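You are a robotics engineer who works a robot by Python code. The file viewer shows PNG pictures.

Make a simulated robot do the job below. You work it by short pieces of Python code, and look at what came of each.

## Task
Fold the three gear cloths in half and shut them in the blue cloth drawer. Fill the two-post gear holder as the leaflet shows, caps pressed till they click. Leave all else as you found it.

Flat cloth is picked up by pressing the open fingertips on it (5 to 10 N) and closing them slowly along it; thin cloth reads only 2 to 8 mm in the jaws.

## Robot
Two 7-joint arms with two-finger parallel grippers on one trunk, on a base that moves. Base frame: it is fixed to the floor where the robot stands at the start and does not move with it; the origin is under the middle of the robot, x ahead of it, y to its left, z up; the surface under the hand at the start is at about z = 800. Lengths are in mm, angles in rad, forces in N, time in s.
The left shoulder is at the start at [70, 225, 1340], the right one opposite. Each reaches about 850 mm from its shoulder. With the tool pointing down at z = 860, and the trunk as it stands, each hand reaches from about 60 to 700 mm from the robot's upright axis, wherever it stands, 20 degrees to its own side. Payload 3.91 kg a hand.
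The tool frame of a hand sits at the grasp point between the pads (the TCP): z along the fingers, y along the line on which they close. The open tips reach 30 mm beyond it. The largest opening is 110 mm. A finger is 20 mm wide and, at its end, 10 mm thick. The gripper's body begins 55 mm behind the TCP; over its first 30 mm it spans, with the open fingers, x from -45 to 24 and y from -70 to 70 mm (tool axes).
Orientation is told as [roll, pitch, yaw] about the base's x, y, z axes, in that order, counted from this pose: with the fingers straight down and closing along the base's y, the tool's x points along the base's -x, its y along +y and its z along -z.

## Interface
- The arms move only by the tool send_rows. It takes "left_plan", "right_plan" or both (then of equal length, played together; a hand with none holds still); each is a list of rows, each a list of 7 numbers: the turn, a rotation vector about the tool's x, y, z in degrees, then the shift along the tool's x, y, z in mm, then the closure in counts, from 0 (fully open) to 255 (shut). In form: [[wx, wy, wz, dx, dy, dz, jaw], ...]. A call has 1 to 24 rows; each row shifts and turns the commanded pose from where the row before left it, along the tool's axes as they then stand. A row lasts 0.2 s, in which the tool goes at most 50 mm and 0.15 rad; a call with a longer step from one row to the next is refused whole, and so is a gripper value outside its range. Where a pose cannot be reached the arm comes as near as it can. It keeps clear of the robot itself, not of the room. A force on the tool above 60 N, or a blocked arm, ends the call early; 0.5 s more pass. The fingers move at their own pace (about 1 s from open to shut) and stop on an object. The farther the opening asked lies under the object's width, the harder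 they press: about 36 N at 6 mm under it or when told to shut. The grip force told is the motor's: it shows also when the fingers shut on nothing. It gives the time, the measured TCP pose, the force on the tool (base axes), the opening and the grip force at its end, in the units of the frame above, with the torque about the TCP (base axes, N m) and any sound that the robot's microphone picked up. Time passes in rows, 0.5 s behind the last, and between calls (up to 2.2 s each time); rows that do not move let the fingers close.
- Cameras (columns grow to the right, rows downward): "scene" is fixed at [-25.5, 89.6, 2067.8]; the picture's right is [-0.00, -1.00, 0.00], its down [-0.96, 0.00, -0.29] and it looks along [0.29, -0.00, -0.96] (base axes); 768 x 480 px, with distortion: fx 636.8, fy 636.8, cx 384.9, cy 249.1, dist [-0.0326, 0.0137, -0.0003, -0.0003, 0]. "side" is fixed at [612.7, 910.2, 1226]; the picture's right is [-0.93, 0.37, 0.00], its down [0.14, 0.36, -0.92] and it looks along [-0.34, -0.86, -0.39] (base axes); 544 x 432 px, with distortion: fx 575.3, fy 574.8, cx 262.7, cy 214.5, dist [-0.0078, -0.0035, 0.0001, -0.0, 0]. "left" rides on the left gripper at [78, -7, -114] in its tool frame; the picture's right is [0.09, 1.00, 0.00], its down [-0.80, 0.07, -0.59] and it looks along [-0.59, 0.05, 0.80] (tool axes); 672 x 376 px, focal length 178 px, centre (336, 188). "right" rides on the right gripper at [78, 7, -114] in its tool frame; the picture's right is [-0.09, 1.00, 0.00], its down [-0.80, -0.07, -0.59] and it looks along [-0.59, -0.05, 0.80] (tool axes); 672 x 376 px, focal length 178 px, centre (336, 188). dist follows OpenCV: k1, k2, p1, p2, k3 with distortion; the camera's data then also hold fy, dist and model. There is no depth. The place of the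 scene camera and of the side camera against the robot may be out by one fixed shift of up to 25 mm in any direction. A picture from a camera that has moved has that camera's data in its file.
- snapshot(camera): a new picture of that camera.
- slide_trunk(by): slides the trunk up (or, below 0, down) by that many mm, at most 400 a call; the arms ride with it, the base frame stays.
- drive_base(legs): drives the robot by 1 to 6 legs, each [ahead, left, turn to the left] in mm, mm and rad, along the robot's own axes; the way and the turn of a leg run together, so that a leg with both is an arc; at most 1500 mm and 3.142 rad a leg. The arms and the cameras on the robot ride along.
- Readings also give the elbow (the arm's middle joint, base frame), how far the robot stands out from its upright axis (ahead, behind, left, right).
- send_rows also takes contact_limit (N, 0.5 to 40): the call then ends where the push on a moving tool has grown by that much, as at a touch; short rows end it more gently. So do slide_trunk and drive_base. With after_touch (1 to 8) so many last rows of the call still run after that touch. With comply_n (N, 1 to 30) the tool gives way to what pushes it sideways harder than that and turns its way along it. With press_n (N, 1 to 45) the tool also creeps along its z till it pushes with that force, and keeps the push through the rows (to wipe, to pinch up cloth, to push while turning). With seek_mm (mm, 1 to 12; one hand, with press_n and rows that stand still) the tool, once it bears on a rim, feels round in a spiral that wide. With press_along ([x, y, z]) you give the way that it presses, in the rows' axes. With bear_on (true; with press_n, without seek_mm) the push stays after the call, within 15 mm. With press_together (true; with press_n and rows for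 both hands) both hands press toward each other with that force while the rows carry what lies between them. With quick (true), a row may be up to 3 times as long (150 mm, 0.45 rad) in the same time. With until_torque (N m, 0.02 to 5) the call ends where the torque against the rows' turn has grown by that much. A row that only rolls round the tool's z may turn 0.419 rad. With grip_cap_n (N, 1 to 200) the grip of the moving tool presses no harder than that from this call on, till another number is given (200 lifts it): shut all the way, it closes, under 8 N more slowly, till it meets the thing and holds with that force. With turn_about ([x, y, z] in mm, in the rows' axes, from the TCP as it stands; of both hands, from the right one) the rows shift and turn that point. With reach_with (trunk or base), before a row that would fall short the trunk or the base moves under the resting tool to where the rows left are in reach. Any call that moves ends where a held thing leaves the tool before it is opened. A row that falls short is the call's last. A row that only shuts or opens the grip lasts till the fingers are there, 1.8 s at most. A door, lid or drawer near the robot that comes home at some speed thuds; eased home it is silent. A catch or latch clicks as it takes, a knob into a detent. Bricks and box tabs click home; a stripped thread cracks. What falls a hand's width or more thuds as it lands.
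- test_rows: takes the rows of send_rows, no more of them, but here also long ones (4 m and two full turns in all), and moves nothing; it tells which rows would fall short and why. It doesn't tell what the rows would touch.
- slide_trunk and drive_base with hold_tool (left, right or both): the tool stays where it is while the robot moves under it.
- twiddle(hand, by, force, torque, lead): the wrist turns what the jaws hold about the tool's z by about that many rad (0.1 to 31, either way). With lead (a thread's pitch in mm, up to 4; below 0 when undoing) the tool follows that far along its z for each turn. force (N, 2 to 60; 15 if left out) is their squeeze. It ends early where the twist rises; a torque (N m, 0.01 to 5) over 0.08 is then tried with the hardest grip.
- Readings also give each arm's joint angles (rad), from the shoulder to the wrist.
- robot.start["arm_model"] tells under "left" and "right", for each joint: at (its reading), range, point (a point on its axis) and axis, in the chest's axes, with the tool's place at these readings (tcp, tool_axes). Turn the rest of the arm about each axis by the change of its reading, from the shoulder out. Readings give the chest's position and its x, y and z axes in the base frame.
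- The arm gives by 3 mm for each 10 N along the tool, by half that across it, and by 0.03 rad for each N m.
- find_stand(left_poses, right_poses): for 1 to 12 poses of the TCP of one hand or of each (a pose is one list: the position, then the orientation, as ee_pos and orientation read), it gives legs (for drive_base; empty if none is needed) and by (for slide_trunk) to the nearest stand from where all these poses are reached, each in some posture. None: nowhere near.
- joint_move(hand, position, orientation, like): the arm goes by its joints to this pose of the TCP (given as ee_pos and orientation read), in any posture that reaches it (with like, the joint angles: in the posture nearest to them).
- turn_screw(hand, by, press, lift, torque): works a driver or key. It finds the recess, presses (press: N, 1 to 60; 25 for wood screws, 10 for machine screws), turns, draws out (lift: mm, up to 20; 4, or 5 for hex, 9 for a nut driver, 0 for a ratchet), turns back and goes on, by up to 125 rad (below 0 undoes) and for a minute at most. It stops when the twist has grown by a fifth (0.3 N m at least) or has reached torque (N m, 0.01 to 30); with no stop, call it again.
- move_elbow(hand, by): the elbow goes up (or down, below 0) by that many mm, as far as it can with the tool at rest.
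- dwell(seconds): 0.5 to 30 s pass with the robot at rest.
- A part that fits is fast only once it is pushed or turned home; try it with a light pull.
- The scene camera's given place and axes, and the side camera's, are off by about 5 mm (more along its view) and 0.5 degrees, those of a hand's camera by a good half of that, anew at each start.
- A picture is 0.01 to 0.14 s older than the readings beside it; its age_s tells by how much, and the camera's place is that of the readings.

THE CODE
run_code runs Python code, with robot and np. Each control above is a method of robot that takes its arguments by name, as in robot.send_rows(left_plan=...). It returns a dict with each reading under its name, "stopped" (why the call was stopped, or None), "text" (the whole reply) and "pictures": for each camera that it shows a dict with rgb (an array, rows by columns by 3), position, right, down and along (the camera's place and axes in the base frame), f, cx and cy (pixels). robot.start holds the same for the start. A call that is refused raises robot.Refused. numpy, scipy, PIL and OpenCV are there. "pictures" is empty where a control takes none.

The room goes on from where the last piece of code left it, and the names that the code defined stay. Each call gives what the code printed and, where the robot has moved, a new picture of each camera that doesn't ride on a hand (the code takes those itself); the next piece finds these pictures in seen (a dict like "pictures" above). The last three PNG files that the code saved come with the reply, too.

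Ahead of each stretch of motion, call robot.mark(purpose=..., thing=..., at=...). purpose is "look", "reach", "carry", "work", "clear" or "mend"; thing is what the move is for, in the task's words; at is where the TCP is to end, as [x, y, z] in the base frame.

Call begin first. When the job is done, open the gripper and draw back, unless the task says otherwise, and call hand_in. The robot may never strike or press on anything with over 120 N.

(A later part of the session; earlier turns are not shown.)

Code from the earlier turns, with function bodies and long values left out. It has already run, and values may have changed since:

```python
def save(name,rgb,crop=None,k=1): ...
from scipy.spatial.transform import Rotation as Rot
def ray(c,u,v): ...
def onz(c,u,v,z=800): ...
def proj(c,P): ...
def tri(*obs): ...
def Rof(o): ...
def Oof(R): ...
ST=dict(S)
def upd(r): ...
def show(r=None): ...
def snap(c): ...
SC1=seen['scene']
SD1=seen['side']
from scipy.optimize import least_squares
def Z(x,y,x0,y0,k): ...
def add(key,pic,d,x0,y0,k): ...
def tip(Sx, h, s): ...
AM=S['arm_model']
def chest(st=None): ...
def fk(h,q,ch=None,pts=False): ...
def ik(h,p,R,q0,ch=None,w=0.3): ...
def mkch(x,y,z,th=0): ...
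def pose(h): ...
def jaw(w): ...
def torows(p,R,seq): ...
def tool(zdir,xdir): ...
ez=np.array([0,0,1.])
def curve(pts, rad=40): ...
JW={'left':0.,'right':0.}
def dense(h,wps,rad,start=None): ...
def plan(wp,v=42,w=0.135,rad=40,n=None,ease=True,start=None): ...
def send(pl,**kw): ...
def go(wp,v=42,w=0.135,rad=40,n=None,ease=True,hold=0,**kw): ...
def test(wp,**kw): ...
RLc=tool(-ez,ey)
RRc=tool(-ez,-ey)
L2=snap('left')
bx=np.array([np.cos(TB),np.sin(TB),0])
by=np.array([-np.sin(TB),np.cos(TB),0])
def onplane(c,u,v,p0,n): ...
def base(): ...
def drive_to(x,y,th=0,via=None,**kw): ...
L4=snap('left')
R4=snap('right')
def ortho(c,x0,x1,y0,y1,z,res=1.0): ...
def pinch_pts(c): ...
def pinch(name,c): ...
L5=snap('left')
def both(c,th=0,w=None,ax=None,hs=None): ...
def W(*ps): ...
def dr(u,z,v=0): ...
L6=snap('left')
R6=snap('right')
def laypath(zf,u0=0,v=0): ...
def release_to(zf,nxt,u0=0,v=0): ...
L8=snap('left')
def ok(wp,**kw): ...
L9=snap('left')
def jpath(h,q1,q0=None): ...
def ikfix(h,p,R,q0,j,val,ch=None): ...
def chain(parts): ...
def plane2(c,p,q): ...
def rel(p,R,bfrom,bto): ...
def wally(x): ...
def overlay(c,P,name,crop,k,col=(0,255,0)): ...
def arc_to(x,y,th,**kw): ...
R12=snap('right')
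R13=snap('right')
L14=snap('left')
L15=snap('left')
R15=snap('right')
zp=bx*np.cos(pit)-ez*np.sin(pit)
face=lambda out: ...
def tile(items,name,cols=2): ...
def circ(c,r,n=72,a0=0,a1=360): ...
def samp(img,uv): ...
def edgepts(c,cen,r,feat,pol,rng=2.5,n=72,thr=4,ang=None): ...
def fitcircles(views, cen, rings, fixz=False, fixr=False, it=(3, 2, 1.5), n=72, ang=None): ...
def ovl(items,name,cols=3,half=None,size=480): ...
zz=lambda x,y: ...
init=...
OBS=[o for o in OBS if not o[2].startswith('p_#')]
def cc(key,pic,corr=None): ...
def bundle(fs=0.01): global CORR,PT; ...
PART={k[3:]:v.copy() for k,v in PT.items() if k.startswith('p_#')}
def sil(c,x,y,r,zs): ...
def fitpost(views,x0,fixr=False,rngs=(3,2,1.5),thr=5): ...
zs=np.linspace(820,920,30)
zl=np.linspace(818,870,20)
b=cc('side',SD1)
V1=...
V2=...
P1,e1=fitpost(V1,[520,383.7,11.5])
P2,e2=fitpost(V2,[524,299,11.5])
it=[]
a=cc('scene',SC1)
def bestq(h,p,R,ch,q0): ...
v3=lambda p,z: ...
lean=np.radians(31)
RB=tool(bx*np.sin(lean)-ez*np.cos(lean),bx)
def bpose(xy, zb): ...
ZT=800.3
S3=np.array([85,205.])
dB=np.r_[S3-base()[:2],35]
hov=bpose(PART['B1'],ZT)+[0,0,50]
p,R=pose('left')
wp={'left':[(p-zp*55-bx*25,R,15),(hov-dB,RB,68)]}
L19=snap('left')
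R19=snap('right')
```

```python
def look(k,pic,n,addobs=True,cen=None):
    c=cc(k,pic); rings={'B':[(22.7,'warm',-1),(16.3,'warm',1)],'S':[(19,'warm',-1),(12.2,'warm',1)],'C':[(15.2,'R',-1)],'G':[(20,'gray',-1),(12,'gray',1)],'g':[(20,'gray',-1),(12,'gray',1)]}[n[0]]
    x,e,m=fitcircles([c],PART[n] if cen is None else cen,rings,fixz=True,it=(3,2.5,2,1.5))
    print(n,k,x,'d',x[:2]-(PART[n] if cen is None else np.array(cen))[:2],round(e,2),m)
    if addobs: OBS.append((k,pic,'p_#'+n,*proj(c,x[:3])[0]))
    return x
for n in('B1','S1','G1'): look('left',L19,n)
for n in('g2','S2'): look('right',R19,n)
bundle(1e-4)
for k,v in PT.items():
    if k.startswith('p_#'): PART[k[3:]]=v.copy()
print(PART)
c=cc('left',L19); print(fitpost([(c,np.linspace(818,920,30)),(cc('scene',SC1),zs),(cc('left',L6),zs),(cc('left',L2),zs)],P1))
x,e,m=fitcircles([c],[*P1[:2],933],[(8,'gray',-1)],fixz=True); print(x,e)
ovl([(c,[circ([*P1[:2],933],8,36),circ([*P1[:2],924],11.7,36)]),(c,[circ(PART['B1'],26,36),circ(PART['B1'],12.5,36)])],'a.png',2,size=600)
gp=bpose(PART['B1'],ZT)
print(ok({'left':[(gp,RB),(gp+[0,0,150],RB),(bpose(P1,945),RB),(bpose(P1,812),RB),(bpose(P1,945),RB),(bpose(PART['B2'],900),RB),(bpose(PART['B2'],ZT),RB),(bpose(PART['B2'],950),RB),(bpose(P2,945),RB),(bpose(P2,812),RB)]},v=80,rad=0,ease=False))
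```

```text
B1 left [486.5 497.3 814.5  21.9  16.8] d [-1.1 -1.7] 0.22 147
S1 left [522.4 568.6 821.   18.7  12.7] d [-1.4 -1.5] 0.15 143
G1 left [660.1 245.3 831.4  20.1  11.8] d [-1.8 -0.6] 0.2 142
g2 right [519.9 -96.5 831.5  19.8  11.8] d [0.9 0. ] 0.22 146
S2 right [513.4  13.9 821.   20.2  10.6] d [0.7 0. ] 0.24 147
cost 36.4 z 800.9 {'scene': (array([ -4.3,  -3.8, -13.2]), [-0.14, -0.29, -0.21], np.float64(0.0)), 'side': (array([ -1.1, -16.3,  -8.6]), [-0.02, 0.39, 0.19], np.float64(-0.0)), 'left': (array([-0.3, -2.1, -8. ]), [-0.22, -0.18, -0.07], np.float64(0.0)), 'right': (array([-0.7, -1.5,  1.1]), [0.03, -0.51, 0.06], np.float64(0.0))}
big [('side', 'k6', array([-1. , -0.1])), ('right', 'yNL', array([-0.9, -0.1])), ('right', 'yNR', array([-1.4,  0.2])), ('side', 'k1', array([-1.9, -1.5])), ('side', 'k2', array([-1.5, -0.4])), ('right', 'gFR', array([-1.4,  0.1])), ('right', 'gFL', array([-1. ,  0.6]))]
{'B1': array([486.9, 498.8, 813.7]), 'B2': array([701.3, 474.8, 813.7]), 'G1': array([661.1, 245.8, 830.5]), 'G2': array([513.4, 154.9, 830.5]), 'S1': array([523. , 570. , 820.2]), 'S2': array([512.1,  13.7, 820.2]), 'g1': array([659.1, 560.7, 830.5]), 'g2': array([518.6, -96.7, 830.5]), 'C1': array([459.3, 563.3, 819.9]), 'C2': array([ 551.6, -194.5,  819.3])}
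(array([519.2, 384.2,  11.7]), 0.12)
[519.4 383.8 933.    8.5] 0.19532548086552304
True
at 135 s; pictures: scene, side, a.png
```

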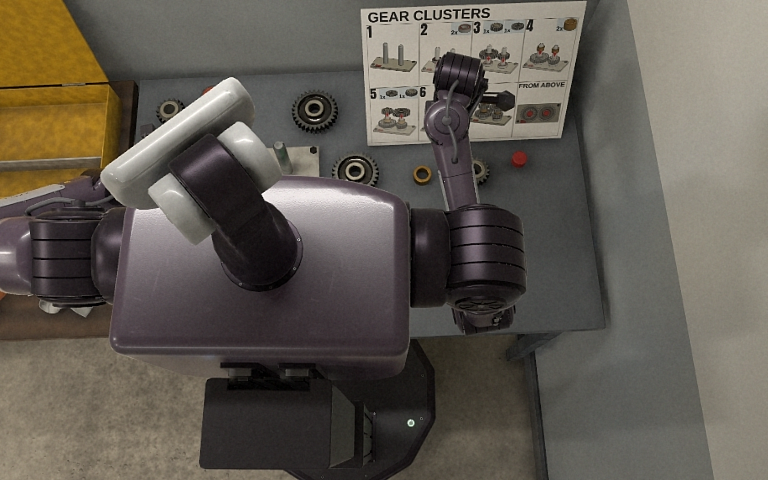

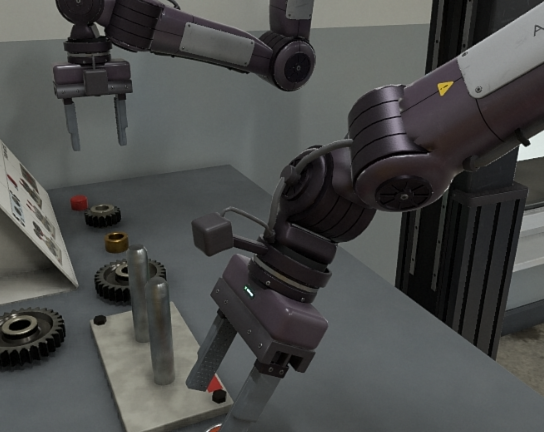

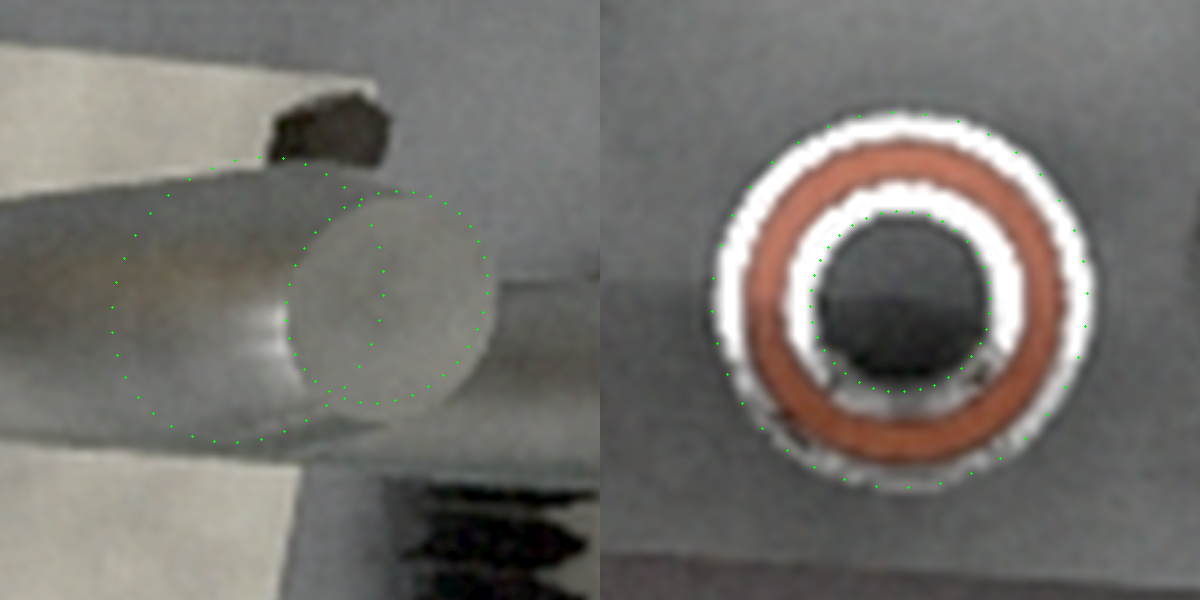

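```python
P1=np.array([519.4,384.0]); P2=np.array([523.3,298.9])
def grip_rows(h,wps,v=20,close=255,**kw):
    pl,_=plan({h:wps},v=v,rad=15); pl[h+'_plan']+=[[0,0,0,0,0,0,close]]
    return send(pl,**kw)
gp=bpose([486.7,498.2],ZT)
robot.mark(purpose='reach',thing='bearing',at=gp.tolist())
r=grip_rows('left',[(gp+[0,0,22],RB,66),(gp,RB,66)],v=15); show()
L20=snap('left')
if 47<ST['left_width']<54:
    hv=bpose(P1,941)
    robot.mark(purpose='carry',thing='bearing',at=hv.tolist())
    r=go({'left':[(gp+[0,0,150],RB),(hv,RB)]},v=30,rad=60); show()
L21=snap('left'); tile([(L20,(256,100,416,220),5),(L21,(256,100,416,220),5)],'b.png')
```

```text
>> left joints allow a turn about the tool's z of: [1.571, -6.109]
t 137.4 stopped None base [99.5, 209.0, -0.004] chest [101.0, 208.6, 1373.6]
left [473.7, 498.2, 833.4] [0.002, 0.541, -3.093] F [1.0, 0.5, 2.3] w 50.8 g 36.0 q [0.284, 1.164, -1.333, 1.845, 0.054, -0.691, -1.655] el [211.0, 700.0, 1244.0]
right [518.6, -23.9, 994.8] [0.0, -0.007, 1.607] F [1.2, -0.6, -0.5] w 60.9 g 0.1 q [-0.023, 0.164, -0.154, 1.977, 0.447, -1.962, -1.868] el [180.0, -64.0, 1077.0]
>> left joints allow a turn about the tool's z of: [2.793, -5.76]
t 140.1 stopped None base [99.5, 209.0, -0.004] chest [101.5, 207.9, 1373.6]
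left [507.0, 382.1, 974.2] [0.002, 0.541, -3.093] F [0.4, 1.5, -0.5] w 50.8 g 35.6 q [0.487, 0.988, -1.061, 2.162, -0.866, -1.093, -1.021] el [261.0, 673.0, 1220.0]
right [518.5, -24.4, 994.7] [0.0, -0.007, 1.607] F [1.2, -0.6, -0.5] w 60.9 g 0.1 q [-0.023, 0.164, -0.154, 1.979, 0.449, -1.962, -1.868] el [180.0, -64.0, 1077.0]
at 140 s; pictures: scene, side, b.png
```

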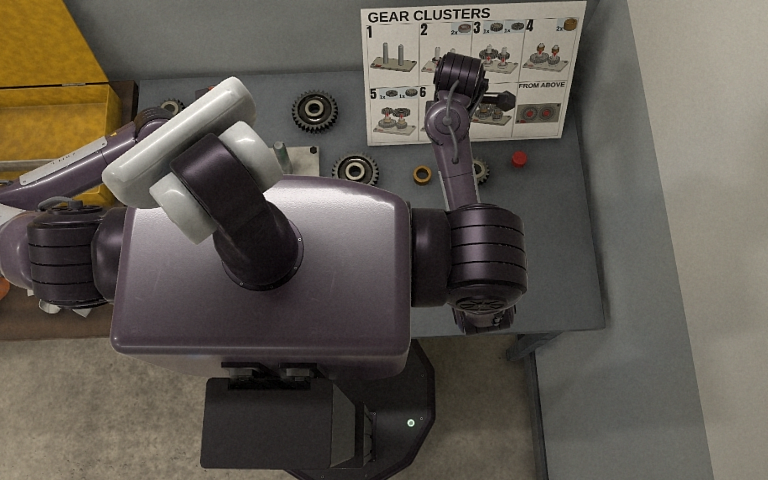

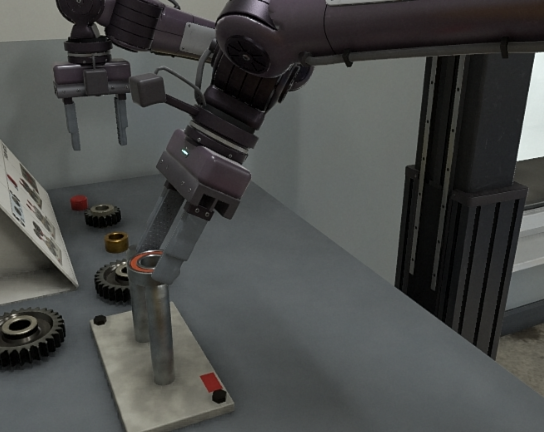

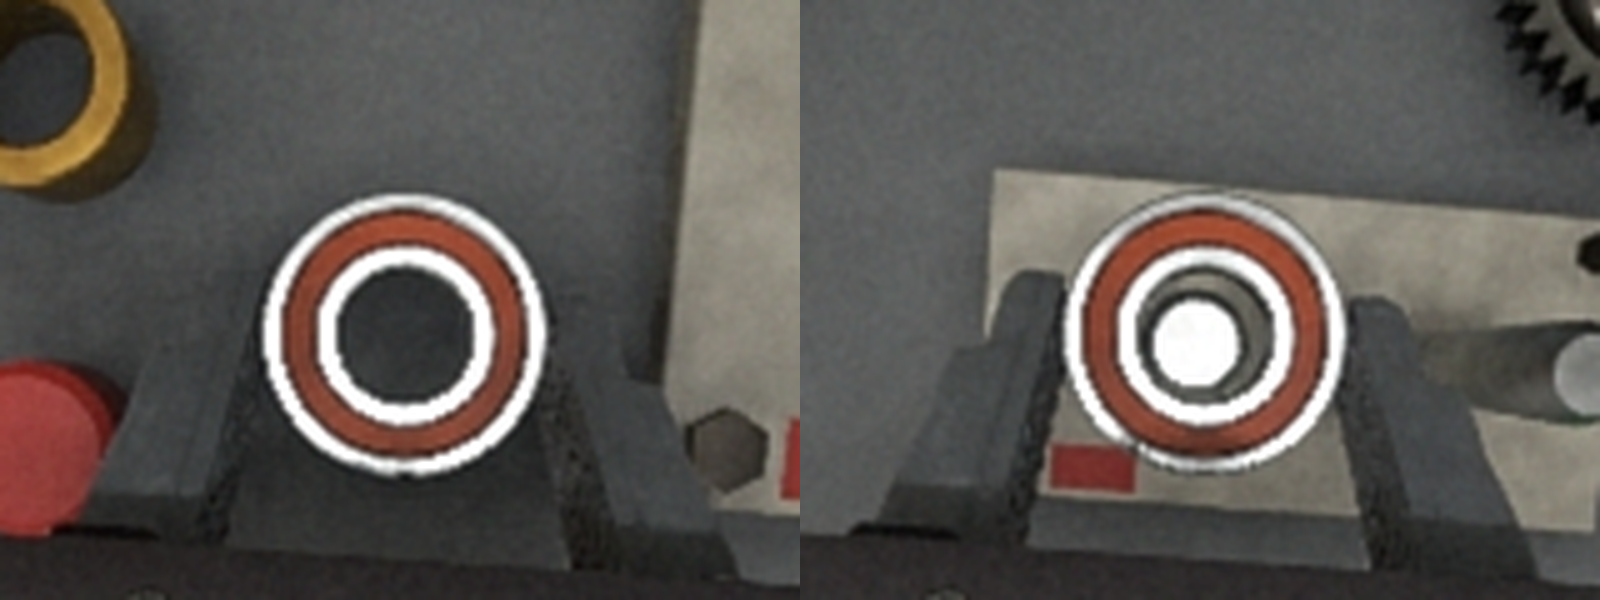

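```python
def bearing_offset(pic,P):
    c=cc('left',pic); p,R=pose('left'); T=p+30*R[:,2]-3*bx; zt=T[2]-7.2+14
    x,e,m=fitcircles([c],v3(T,zt),[(22.3,'warm',-1),(16.6,'warm',1)],fixz=True)
    y,e2,m2=fitcircles([c],v3(P,933),[(8.4,'gray',-1)],fixz=True)
    print('bearing',x,round(e,2),'post',y,round(e2,2),'d',(y-x[:4])[:2].round(2).tolist(),'in hand',x[:3]-T)
    return x,y
x,y=bearing_offset(L21,P1)
```

```text
bearing [520.4 382.9 955.3  21.9  16.8] 0.12 post [519.  383.5 933.    8.9] 0.1 d [-1.4, 0.61] in hand [1.  0.2 6.8]
at 140 s; pictures: none, as the robot has not moved
```

```python
def lower(h,d,drop,lim=10,R=None,first=4):
    p,Rm=pose(h); R=Rm if R is None else R; j=JW[h]
    seq=[(p+[d[0]*.7,d[1]*.7,-first*.4],R,j),(p+[d[0],d[1],-first],R,j)]
    n=int(min(22,np.ceil((drop-first)/5)))
    seq+=[(p+[d[0],d[1],-z],R,j) for z in np.linspace(first,drop,n+1)[1:]]
    robot_at=seq[-1][0]
    return send({h+'_plan':torows(p,Rm,seq)},contact_limit=lim)
p,R=pose('left'); drop=p[2]-bpose(P1,810.5)[2]
robot.mark(purpose='carry',thing='bearing',at=bpose(P1,812).tolist())
r=lower('left',(y[:2]-x[:2]),drop); show()
p,R=pose('left'); print('underside z',(p+30*R[:,2])[2]-7.2)
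L22=snap('left'); save('b.png',L22['rgb'],k=2)
```

```text
>> left joints allow a turn about the tool's z of: [2.443, -4.538]
t 146.0 stopped None base [99.5, 209.1, -0.004] chest [101.1, 207.8, 1373.8]
left [505.0, 382.8, 845.4] [0.004, 0.543, -3.093] F [1.4, 0.8, 5.0] w 50.8 g 35.5 q [0.534, 0.897, -1.511, 1.824, -0.061, -0.951, -1.515] el [273.0, 654.0, 1200.0]
right [518.3, -24.4, 994.6] [0.0, -0.007, 1.607] F [1.2, -0.6, -0.5] w 60.9 g 0.0 q [-0.023, 0.164, -0.154, 1.977, 0.449, -1.962, -1.868] el [180.0, -64.0, 1077.0]
underside z 812.5153329982166
at 146 s; pictures: scene, side, b.png
```

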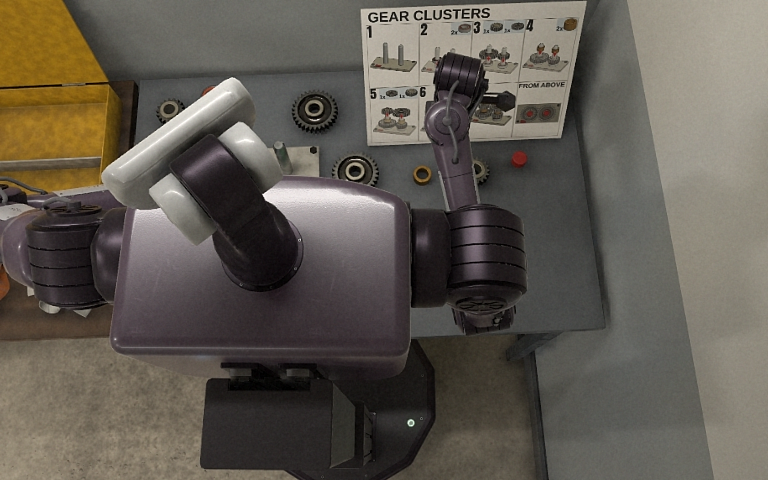

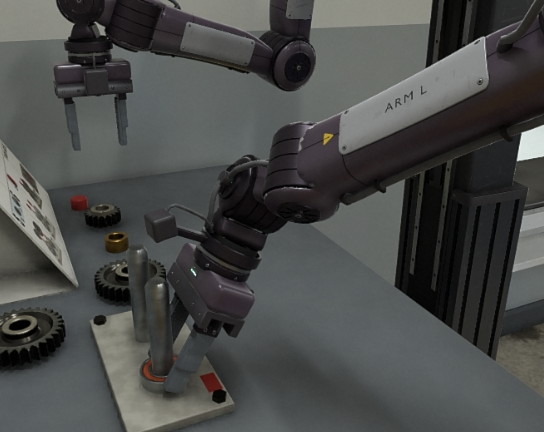

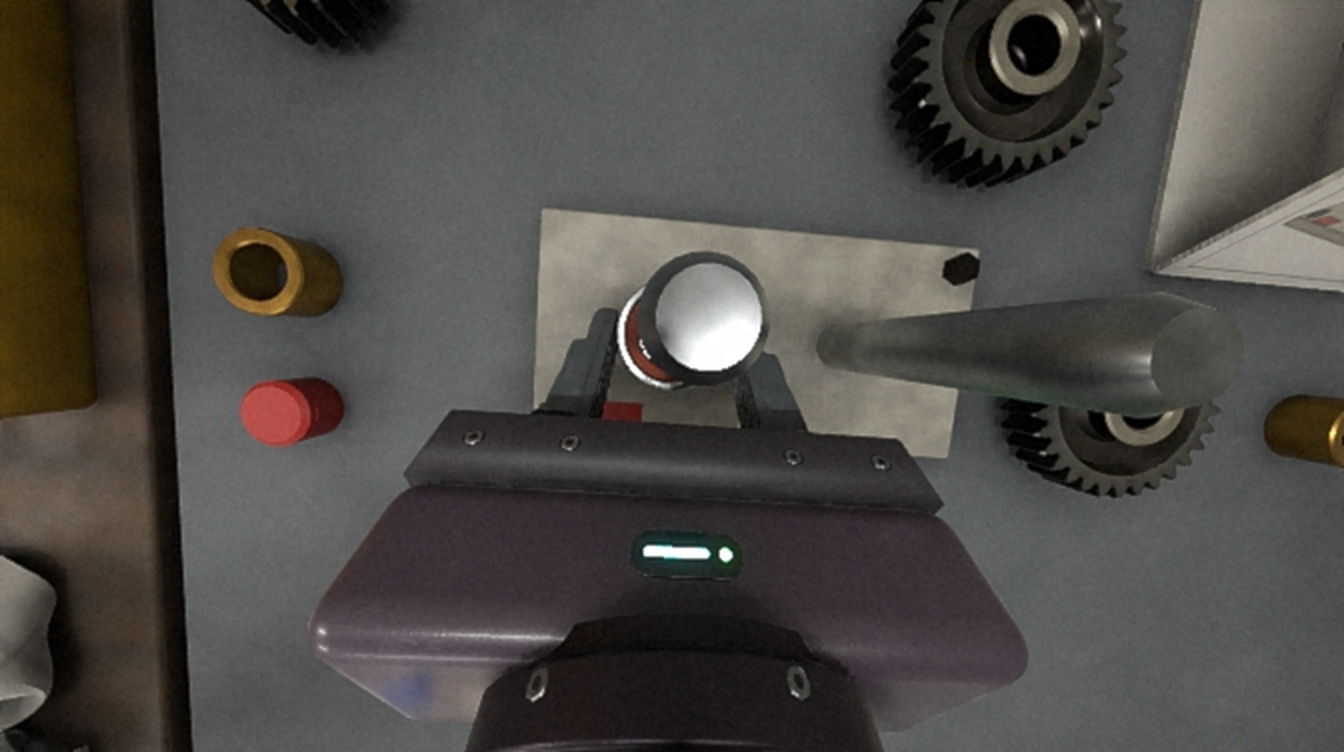

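```python
def let_go(h,w,wps,v=34,rad=45,other=None,**kw):
    JW[h]=jaw(w); wp={h:wps}
    if other: wp.update(other)
    if not ok(wp,v=48,w=0.148,rad=rad): return None
    pl,_=plan(wp,v=v,rad=rad)
    pl={k:[[0,0,0,0,0,0,JW[k[:-5]]]]+x_ for k,x_ in pl.items()}
    return send(pl,**kw)
p,R=pose('left'); hov=bpose(PART['B2'],ZT)+[0,0,45]
robot.mark(purpose='reach',thing='second bearing',at=hov.tolist())
r=let_go('left',64,[(v3(p,985),RB,66),(v3(p,975)+[125,62,0],RB,68),(hov,RB,68)],rad=40); show()
L23=snap('left'); save('b.png',L23['rgb'],k=2)
xb=look('left',L23,'B2'); xg=look('left',L23,'g1')
```

```text
>> left joints allow a turn about the tool's z of: [2.269, -4.189]
t 150.1 stopped None base [99.5, 209.0, -0.004] chest [102.2, 208.1, 1373.6]
left [688.5, 474.6, 876.8] [-0.005, 0.539, -3.098] F [0.5, 0.9, 1.0] w 66.9 g 0.1 q [0.66, 0.768, -1.098, 1.34, -0.532, -0.63, -1.58] el [315.0, 628.0, 1199.0]
right [518.4, -24.3, 994.7] [0.0, -0.007, 1.607] F [-0.4, -0.7, -0.8] w 60.9 g 0.0 q [-0.024, 0.166, -0.154, 1.981, 0.449, -1.962, -1.868] el [179.0, -64.0, 1077.0]
B2 left [700.9 474.2 813.7  21.9  17. ] d [-0.4 -0.6] 0.13 147
g1 left [658.2 560.1 830.5  19.5  13.1] d [-0.9 -0.6] 0.1 93
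at 150 s; pictures: scene, side, b.png
```

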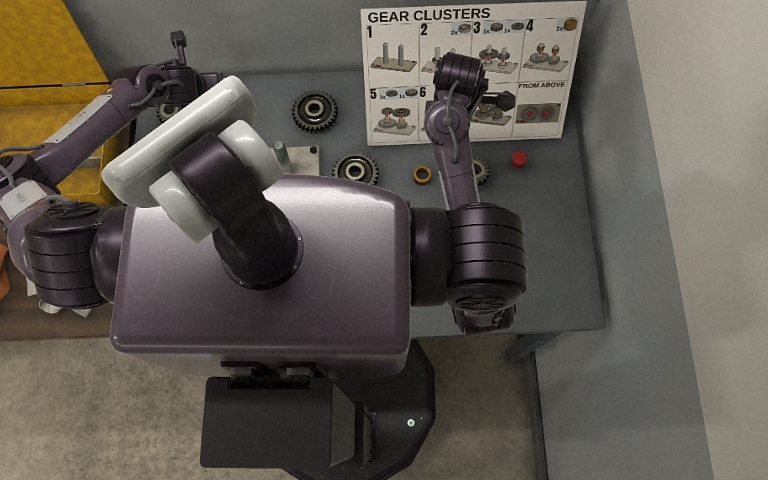

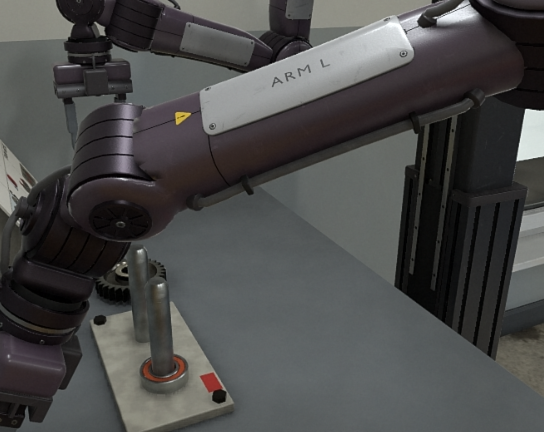

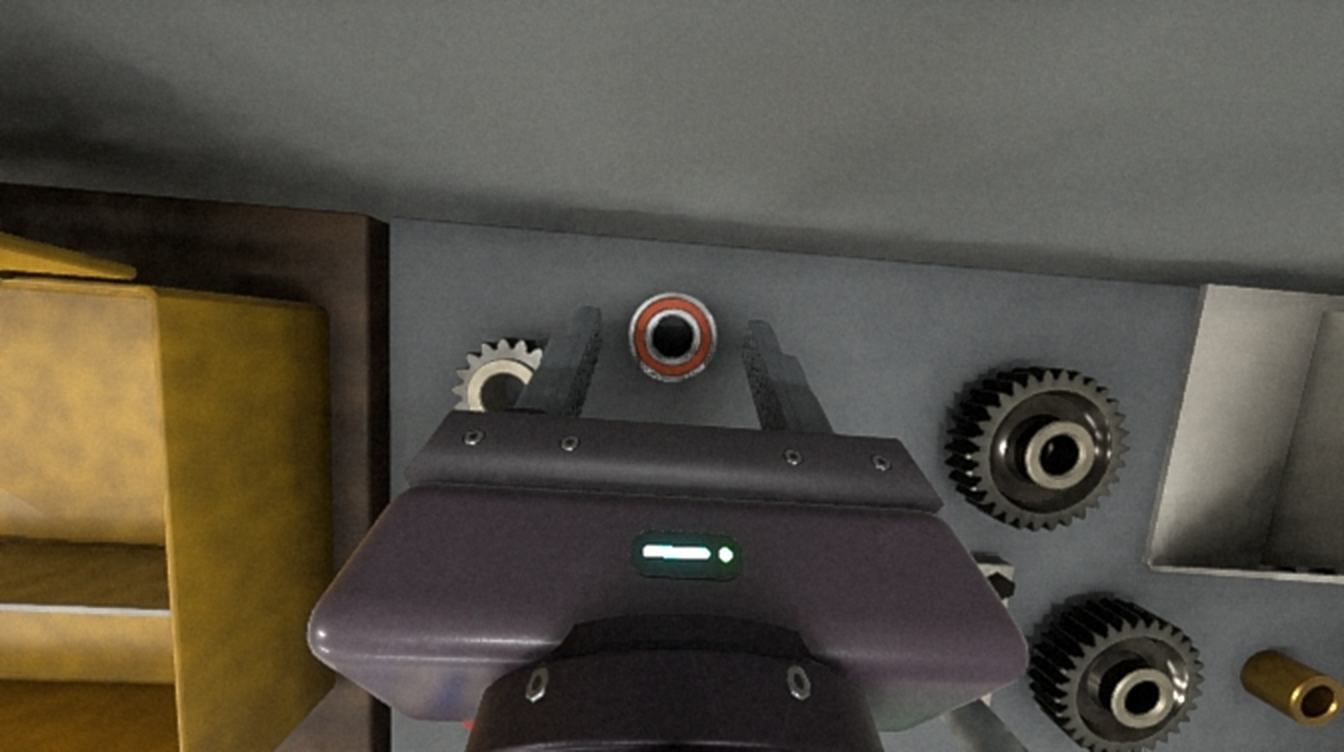

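```python
gp=bpose(xb[:2]+[0.4,0.3],ZT)
robot.mark(purpose='reach',thing='second bearing',at=gp.tolist())
r=grip_rows('left',[(gp+[0,0,22],RB,66),(gp,RB,66)],v=15); show()
if 47<ST['left_width']<54:
    hv=bpose(P2+[-1,0.3],941); wp={'left':[(gp+[-25,-25,152],RB),(hv,RB)]}
    if ok(wp):
        robot.mark(purpose='carry',thing='second bearing',at=hv.tolist())
        r=go(wp,v=32,rad=60); show()
L24=snap('left'); save('b.png',L24['rgb'],(256,100,416,220),5)
x,y=bearing_offset(L24,P2)
```

```text
>> left joints allow a turn about the tool's z of: [2.269, -4.014]
t 153.2 stopped None base [99.5, 209.0, -0.004] chest [102.5, 208.1, 1373.6]
left [688.8, 474.8, 832.6] [-0.004, 0.541, -3.091] F [1.0, 0.4, 2.5] w 50.8 g 36.4 q [0.642, 0.693, -1.154, 1.194, -0.412, -0.567, -1.644] el [320.0, 609.0, 1184.0]
right [518.8, -24.2, 994.6] [0.0, -0.007, 1.607] F [-0.4, -0.7, -0.8] w 60.9 g 0.1 q [-0.024, 0.166, -0.154, 1.981, 0.449, -1.962, -1.868] el [179.0, -64.0, 1077.0]
>> left joints allow a turn about the tool's z of: [3.316, -6.283]
t 156.3 stopped None base [99.5, 209.0, -0.004] chest [101.7, 207.3, 1373.6]
left [510.3, 298.4, 974.5] [0.0, 0.543, -3.098] F [0.7, 2.7, 0.6] w 50.8 g 35.2 q [0.466, 0.62, -0.995, 2.03, -1.196, -1.311, -0.829] el [292.0, 593.0, 1152.0]
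right [518.7, -24.8, 994.5] [0.0, -0.007, 1.607] F [-0.4, -0.7, -0.8] w 60.9 g 0.0 q [-0.023, 0.164, -0.154, 1.977, 0.449, -1.962, -1.868] el [180.0, -64.0, 1077.0]
bearing [522.4 298.9 955.6  22.   17. ] 0.16 post [523.2 298.5 933.    8.9] 0.1 d [0.85, -0.38] in hand [-0.4 -0.   6.8]
at 156 s; pictures: scene, side, b.png
```

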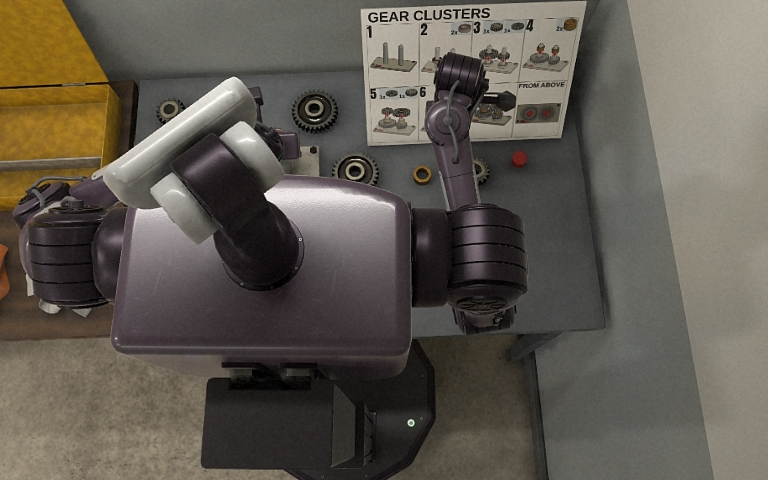

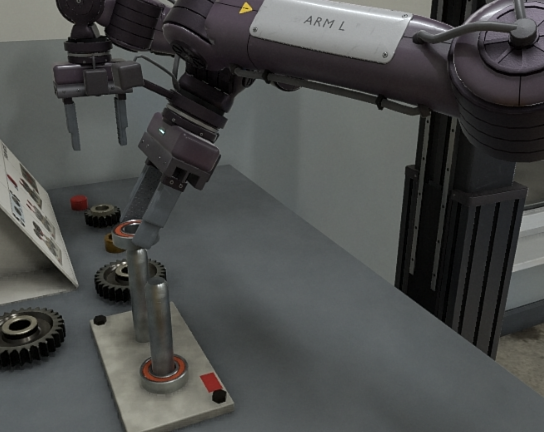

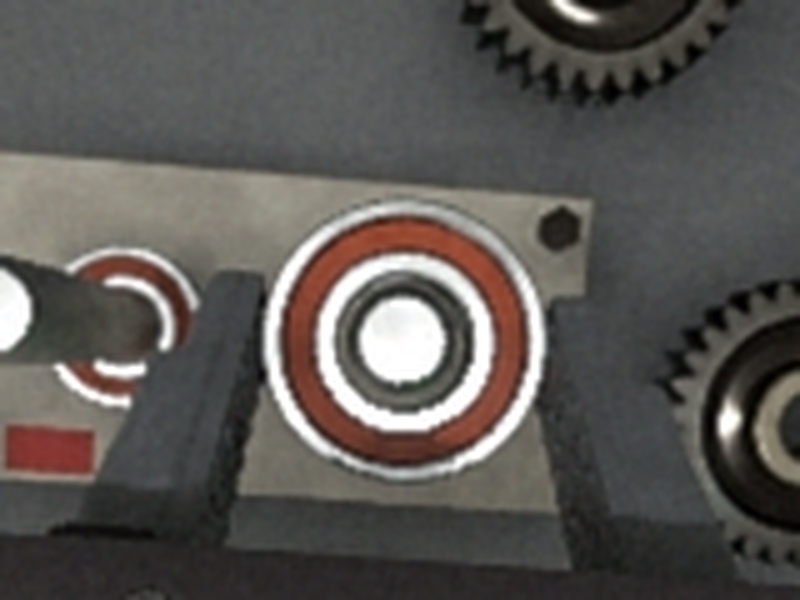

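```python
P1=np.array([519.2,383.7]); P2=np.array([523.2,298.6])
p,R=pose('left'); drop=p[2]-bpose(P2,810.5)[2]
robot.mark(purpose='carry',thing='second bearing',at=bpose(P2,812).tolist())
r=lower('left',(y[:2]-x[:2]),drop); show()
p,R=pose('left'); print('underside z',(p+30*R[:,2])[2]-7.2)
L25=snap('left'); save('b.png',L25['rgb'],k=2)
def boxpts(x0,x1,y0,y1,z0,z1,s=5):
    g=np.stack(np.meshgrid(*[np.linspace(a_,b_,max(2,int(abs(b_-a_)/s)+1)) for a_,b_ in((x0,x1),(y0,y1),(z0,z1))],indexing='ij'),-1)
    m=np.ones(g.shape[:3],bool); m[1:-1,1:-1,1:-1]=False; return g[m]
def cylpts(r,z0,z1): return np.vstack([circ([0,0,z],r,36) for z in np.linspace(z0,z1,8)])
BODY=np.vstack([boxpts(-24,24,-64,64,-55,-102),boxpts(-45,-24,-24,24,-60,-106),cylpts(38,-102,-135),cylpts(48,-140,-235),boxpts(64,102,-21,21,-106,-143),boxpts(36,66,-8,8,-118,-135)])
def handpts(w):
    F=[boxpts(-10,10,s*w/2,s*(w/2+10),30,5,3) for s in(1,-1)]+[boxpts(-10,10,s*w/2,s*(w/2+15),5,-72) for s in(1,-1)]
    return np.vstack([BODY]+F)
RAD={'B':26,'S':19,'C':15.5,'G':50.5,'g':31.5}
OBST={'P1':(*P1,11.8,800,933),'P2':(*P2,11.8,800,933),'B1':(*P1,26,812,826),'B2':(*P2,26,812,826)}
for n in('S1','S2','C1','C2','G1','G2','g1','g2'): OBST[n]=(*PART[n][:2],RAD[n[0]],800,PART[n][2])
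def dist(Q,skip=()):
    out={}
    for n,(x_,y_,r_,z0,z1) in OBST.items():
        if n in skip: continue
        dr_=np.hypot(Q[:,0]-x_,Q[:,1]-y_)-r_; dz=np.maximum(Q[:,2]-z1,z0-Q[:,2])
        out[n]=(np.hypot(np.maximum(dr_,0),np.maximum(dz,0))+np.minimum(np.maximum(dr_,dz),0)).min()
    u=(Q-[586.5,130.3,800])@bx; v=(Q-[586.5,130.3,800])@by; h_=Q[:,2]-800
    out['leaflet']=np.hypot(np.maximum(np.maximum(-u*0.8+h_*0.6,h_-290),0),np.maximum(v,0)).min()
    out['box']=np.hypot(np.maximum(650+0.048*(Q[:,0]-440)-Q[:,1],0),np.maximum(Q[:,2]-np.where(Q[:,0]>670,1100,882),0)).min()
    out['backwall']=(770-Q[:,0]).min(); out['wall']=(Q[:,1]-wally(Q[:,0])).min()
    return out
def clear(h,wps,rad=45,skip=(),held=None,start=None,thr=15):
    _,sq=plan({h:wps},v=8,w=0.04,rad=rad,ease=False,start=start and {h:start}); best={}
    for p,R,j in sq[h]:
        w=110*(1-j/255); Q=handpts(w if held is None else held[0])@R.T+p
        if held: Q=np.vstack([Q,held[1]@R.T+p])
        for n,d in dist(Q,skip).items(): best[n]=min(best.get(n,1e9),d)
    print(h,'close:',{n:round(float(d),1) for n,d in best.items() if d<thr})
def lpose(xy,zt,Rl): # leaning grip, finger tip centre at height zt
    f=Rl[:,2]*[1,1,0]; f/=np.linalg.norm(f); return v3(xy,zt)+3*f-30*Rl[:,2]
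Rz=lambda a_:Rot.from_euler('z',a_,degrees=True).as_matrix()
for yw in(0,12,20):
    Rl=Rz(yw)@RB; g=lpose(PART['G1'],810,Rl); JW['left']=jaw(64)
    wps=[(v3(p,985),RB,70),(v3(g,975)+[-25,0,0],Rl,110),(g+[0,0,45],Rl,110),(g,Rl,110)]
    clear('left',wps,rad=40); print(yw,ok({'left':wps},rad=40))
JW['left']=255
```

```text
>> left joints allow a turn about the tool's z of: [2.967, -4.538]
t 162.2 stopped None base [99.5, 209.0, -0.004] chest [101.9, 207.3, 1373.6]
left [510.4, 298.0, 844.6] [0.0, 0.543, -3.098] F [2.2, 0.9, 2.6] w 50.8 g 35.7 q [0.799, 0.632, -1.765, 1.73, -0.295, -1.072, -1.115] el [347.0, 593.0, 1194.0]
right [518.6, -24.8, 994.5] [0.0, -0.007, 1.607] F [-0.4, -0.8, -0.9] w 60.9 g 0.1 q [-0.024, 0.166, -0.154, 1.979, 0.449, -1.962, -1.868] el [180.0, -64.0, 1077.0]
underside z 811.7151275195108
left close: {'P2': 9.0, 'B2': 6.1, 'G1': 4.5}
0 True
left close: {'P2': 9.0, 'B2': 6.1, 'G1': 4.5}
12 True
left close: {'P2': 9.0, 'B2': 6.1, 'G1': 4.5}
20 True
at 162 s; pictures: scene, side, b.png
```

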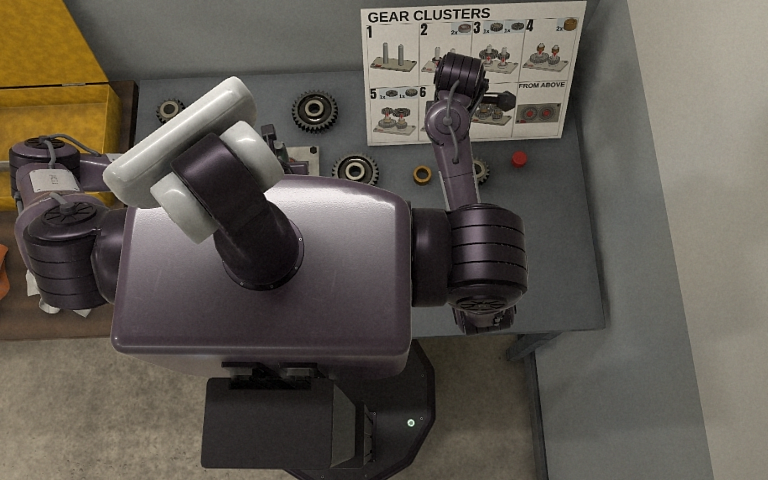

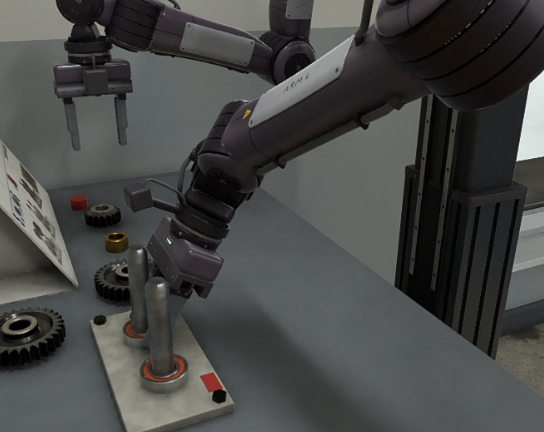

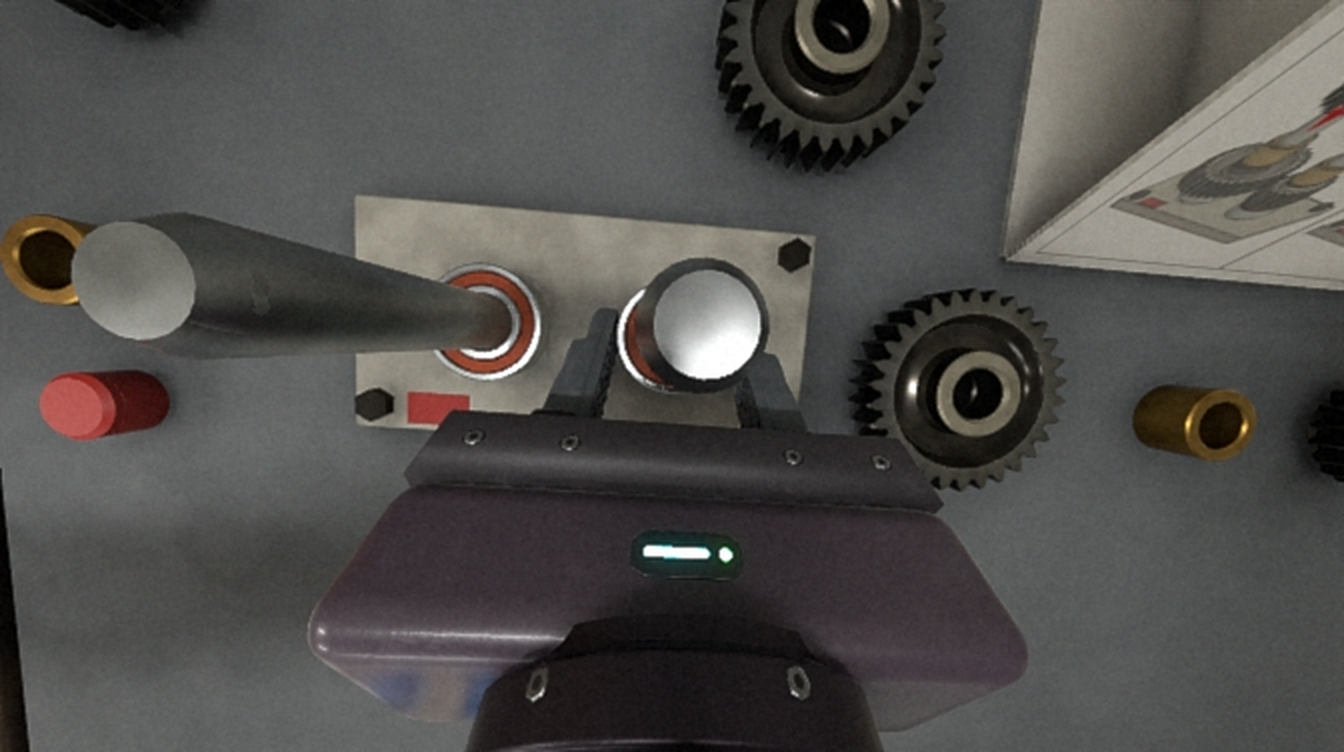

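```python
p,R=pose('left'); Rl=Rz(8)@RB; g=lpose(PART['G1'],810,Rl)
JW['left']=0; clear('left',[(g,Rl,110)],start=(g+[0,0,100],Rl),thr=40)
RRb=tool(-ez,-by); RLb=tool(-ez,by)
hr=v3(PART['g2'],847+45)
robot.mark(purpose='reach',thing='large gear and small gear',at=(g+[0,0,45]).tolist())
r=let_go('left',64,[(v3(p,985),RB,75),(v3(g,975)+[-25,0,0],Rl,110),(g+[0,0,45],Rl,110)],rad=40,other={'right':[(hr,RRb,82)]}); show()
L26=snap('left'); R26=snap('right'); save('b.png',L26['rgb'],k=2); save('c.png',R26['rgb'],k=2)
xG=look('left',L26,'G1'); xg2=look('right',R26,'g2')
```

```text
left close: {'P2': 30.5, 'G1': 4.5, 'leaflet': 36.6}
>> left joints allow a turn about the tool's z of: [3.142, -3.491] | right joints allow a turn about the tool's z of: [1.92, -2.094]
t 165.9 stopped None base [99.5, 209.0, -0.004] chest [102.3, 206.7, 1374.2]
left [648.6, 243.9, 879.9] [0.002, 0.536, -2.951] F [0.7, 0.9, 1.9] w 109.8 g 0.1 q [0.78, 0.304, -1.332, 1.281, -0.62, -1.058, -1.119] el [377.0, 503.0, 1170.0]
right [518.8, -97.5, 892.4] [0.0, -0.002, 1.621] F [-1.2, -1.1, -2.1] w 82.9 g 0.0 q [-0.07, 0.023, 0.119, 1.721, 0.387, -1.656, -2.128] el [166.0, -27.0, 1074.0]
G1 left [660.9 245.  830.5  19.7  13.8] d [-0.2 -0.9] 0.11 143
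g2 right [518.9 -97.  830.5  19.3  12.3] d [ 0.4 -0.2] 0.18 114
at 166 s; pictures: scene, side, b.png, c.png
```

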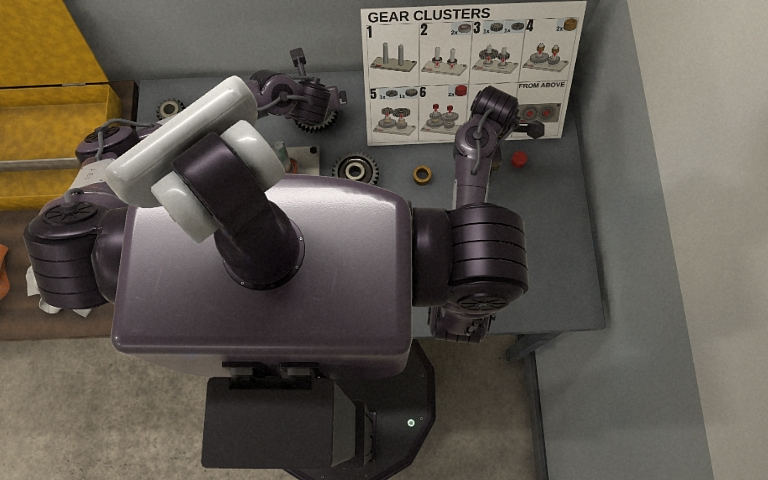

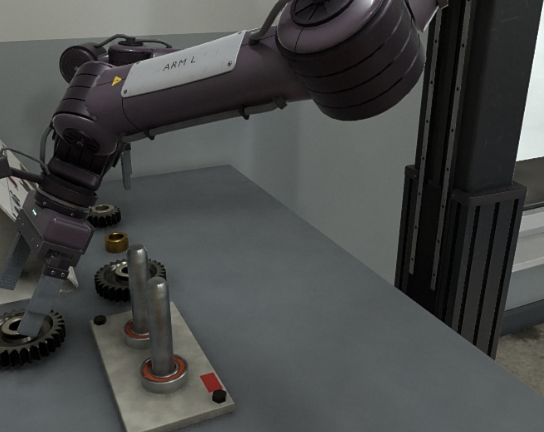

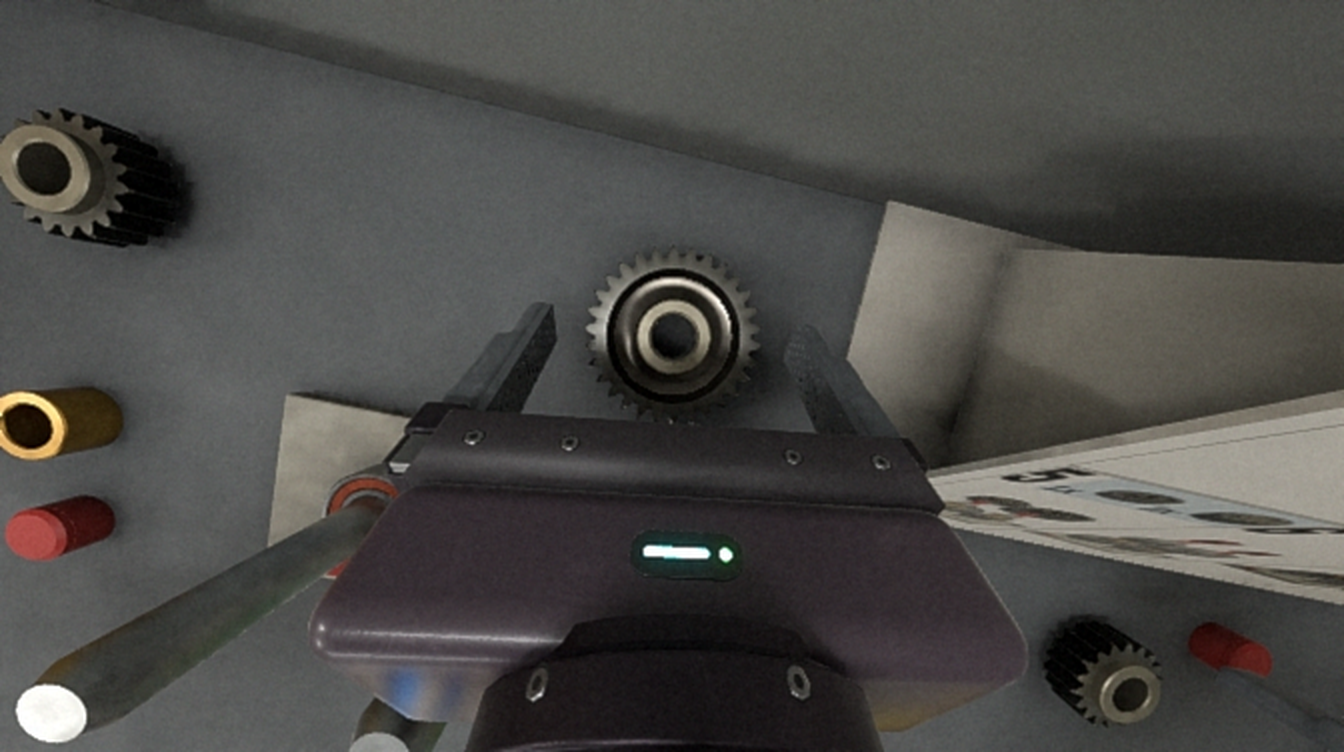

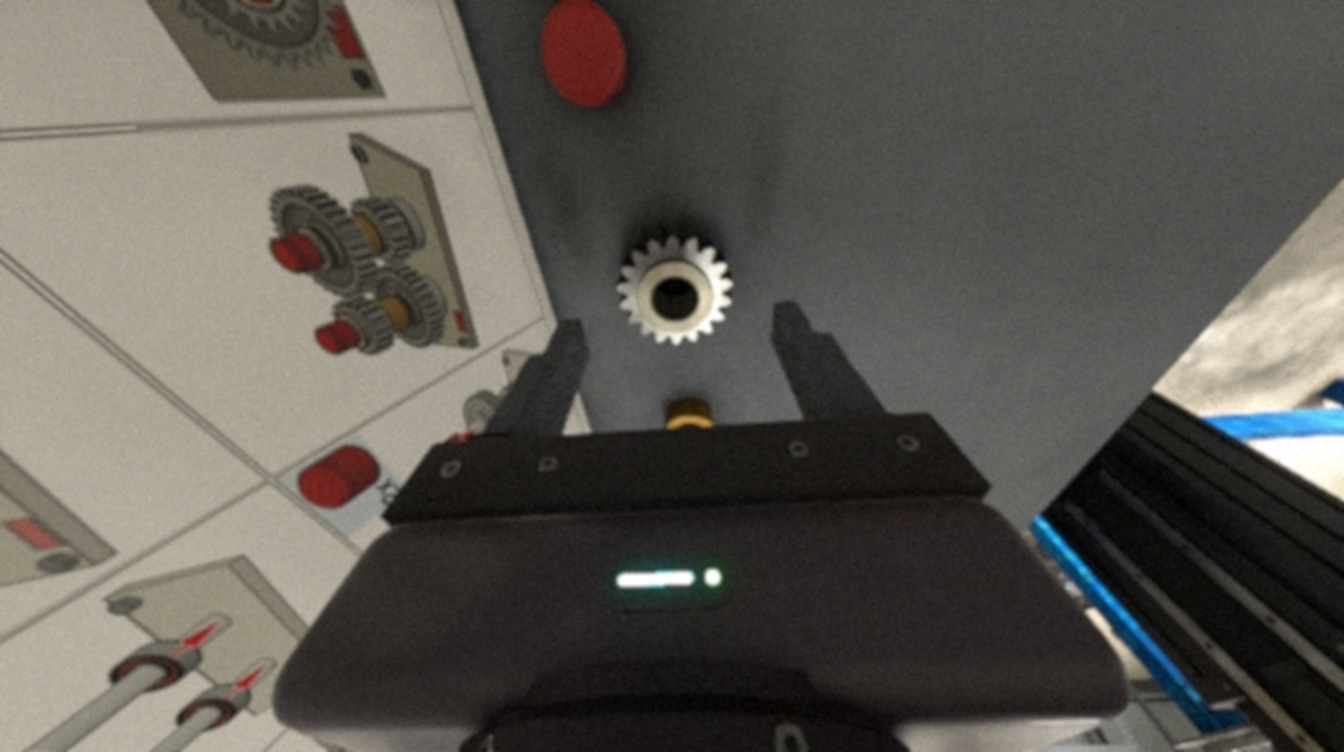

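```python
gr=v3(xg2,847)
print(ok({'right':[(gr,RRb),(gr+[0,0,145],RRb),(v3(P2,990),RRb),(v3(P2,881),RRb)]},rad=30))
p,R=pose('right'); q=np.array(ST['right_joint angles'])
for v in np.arange(0.8,-1.4,-0.2):
    q,e=ikfix('right',p,R,q,4,v); print(q.round(2).tolist(),round(e,1),fk('right',q,pts=True)[2][3])
```

```text
TEST right hand would fall short: row 11, 12, 13, 14, 15 (row 11: the arm would meet the other arm; short by 10.0 mm and 0.0 rad; the last pose is in reach with the trunk moved by -300.0 mm; with reach_with the robot looks for a place from which the rows are in reach)
False
[-0.02, 0.07, 0.01, 1.66, 0.8, -1.67, -2.43] 0.0 [ 181.5  -41.9 1074.4]
[-0.04, 0.05, 0.06, 1.69, 0.6, -1.66, -2.28] 0.0 [ 174.5  -35.8 1073.8]
[-0.06, 0.03, 0.11, 1.71, 0.4, -1.66, -2.13] 0.0 [ 169.7  -30.1 1073.5]
[-0.07, 0.01, 0.16, 1.72, 0.2, -1.65, -1.99] 0.0 [ 167.2  -24.6 1073.4]
[-0.07, -0.02, 0.22, 1.72, 0.0, -1.65, -1.84] 0.0 [ 167.1  -19.6 1073.3]
[-0.06, -0.03, 0.27, 1.72, -0.2, -1.65, -1.7] 0.0 [ 169.3  -15.  1073.4]
[-0.04, -0.05, 0.32, 1.71, -0.4, -1.66, -1.55] 0.0 [ 173.9  -11.2 1073.5]
[-0.02, -0.06, 0.38, 1.69, -0.6, -1.66, -1.4] 0.0 [ 180.7   -8.  1073.8]
[0.01, -0.08, 0.43, 1.66, -0.8, -1.67, -1.25] 0.0 [ 189.6   -5.5 1074.5]
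[0.05, -0.09, 0.48, 1.63, -1.0, -1.69, -1.1] 0.0 [ 200.5   -3.3 1075.6]
[0.1, -0.1, 0.53, 1.59, -1.2, -1.71, -0.95] 0.0 [ 213.4   -1.  1077.4]
at 166 s; pictures: scene, side
```

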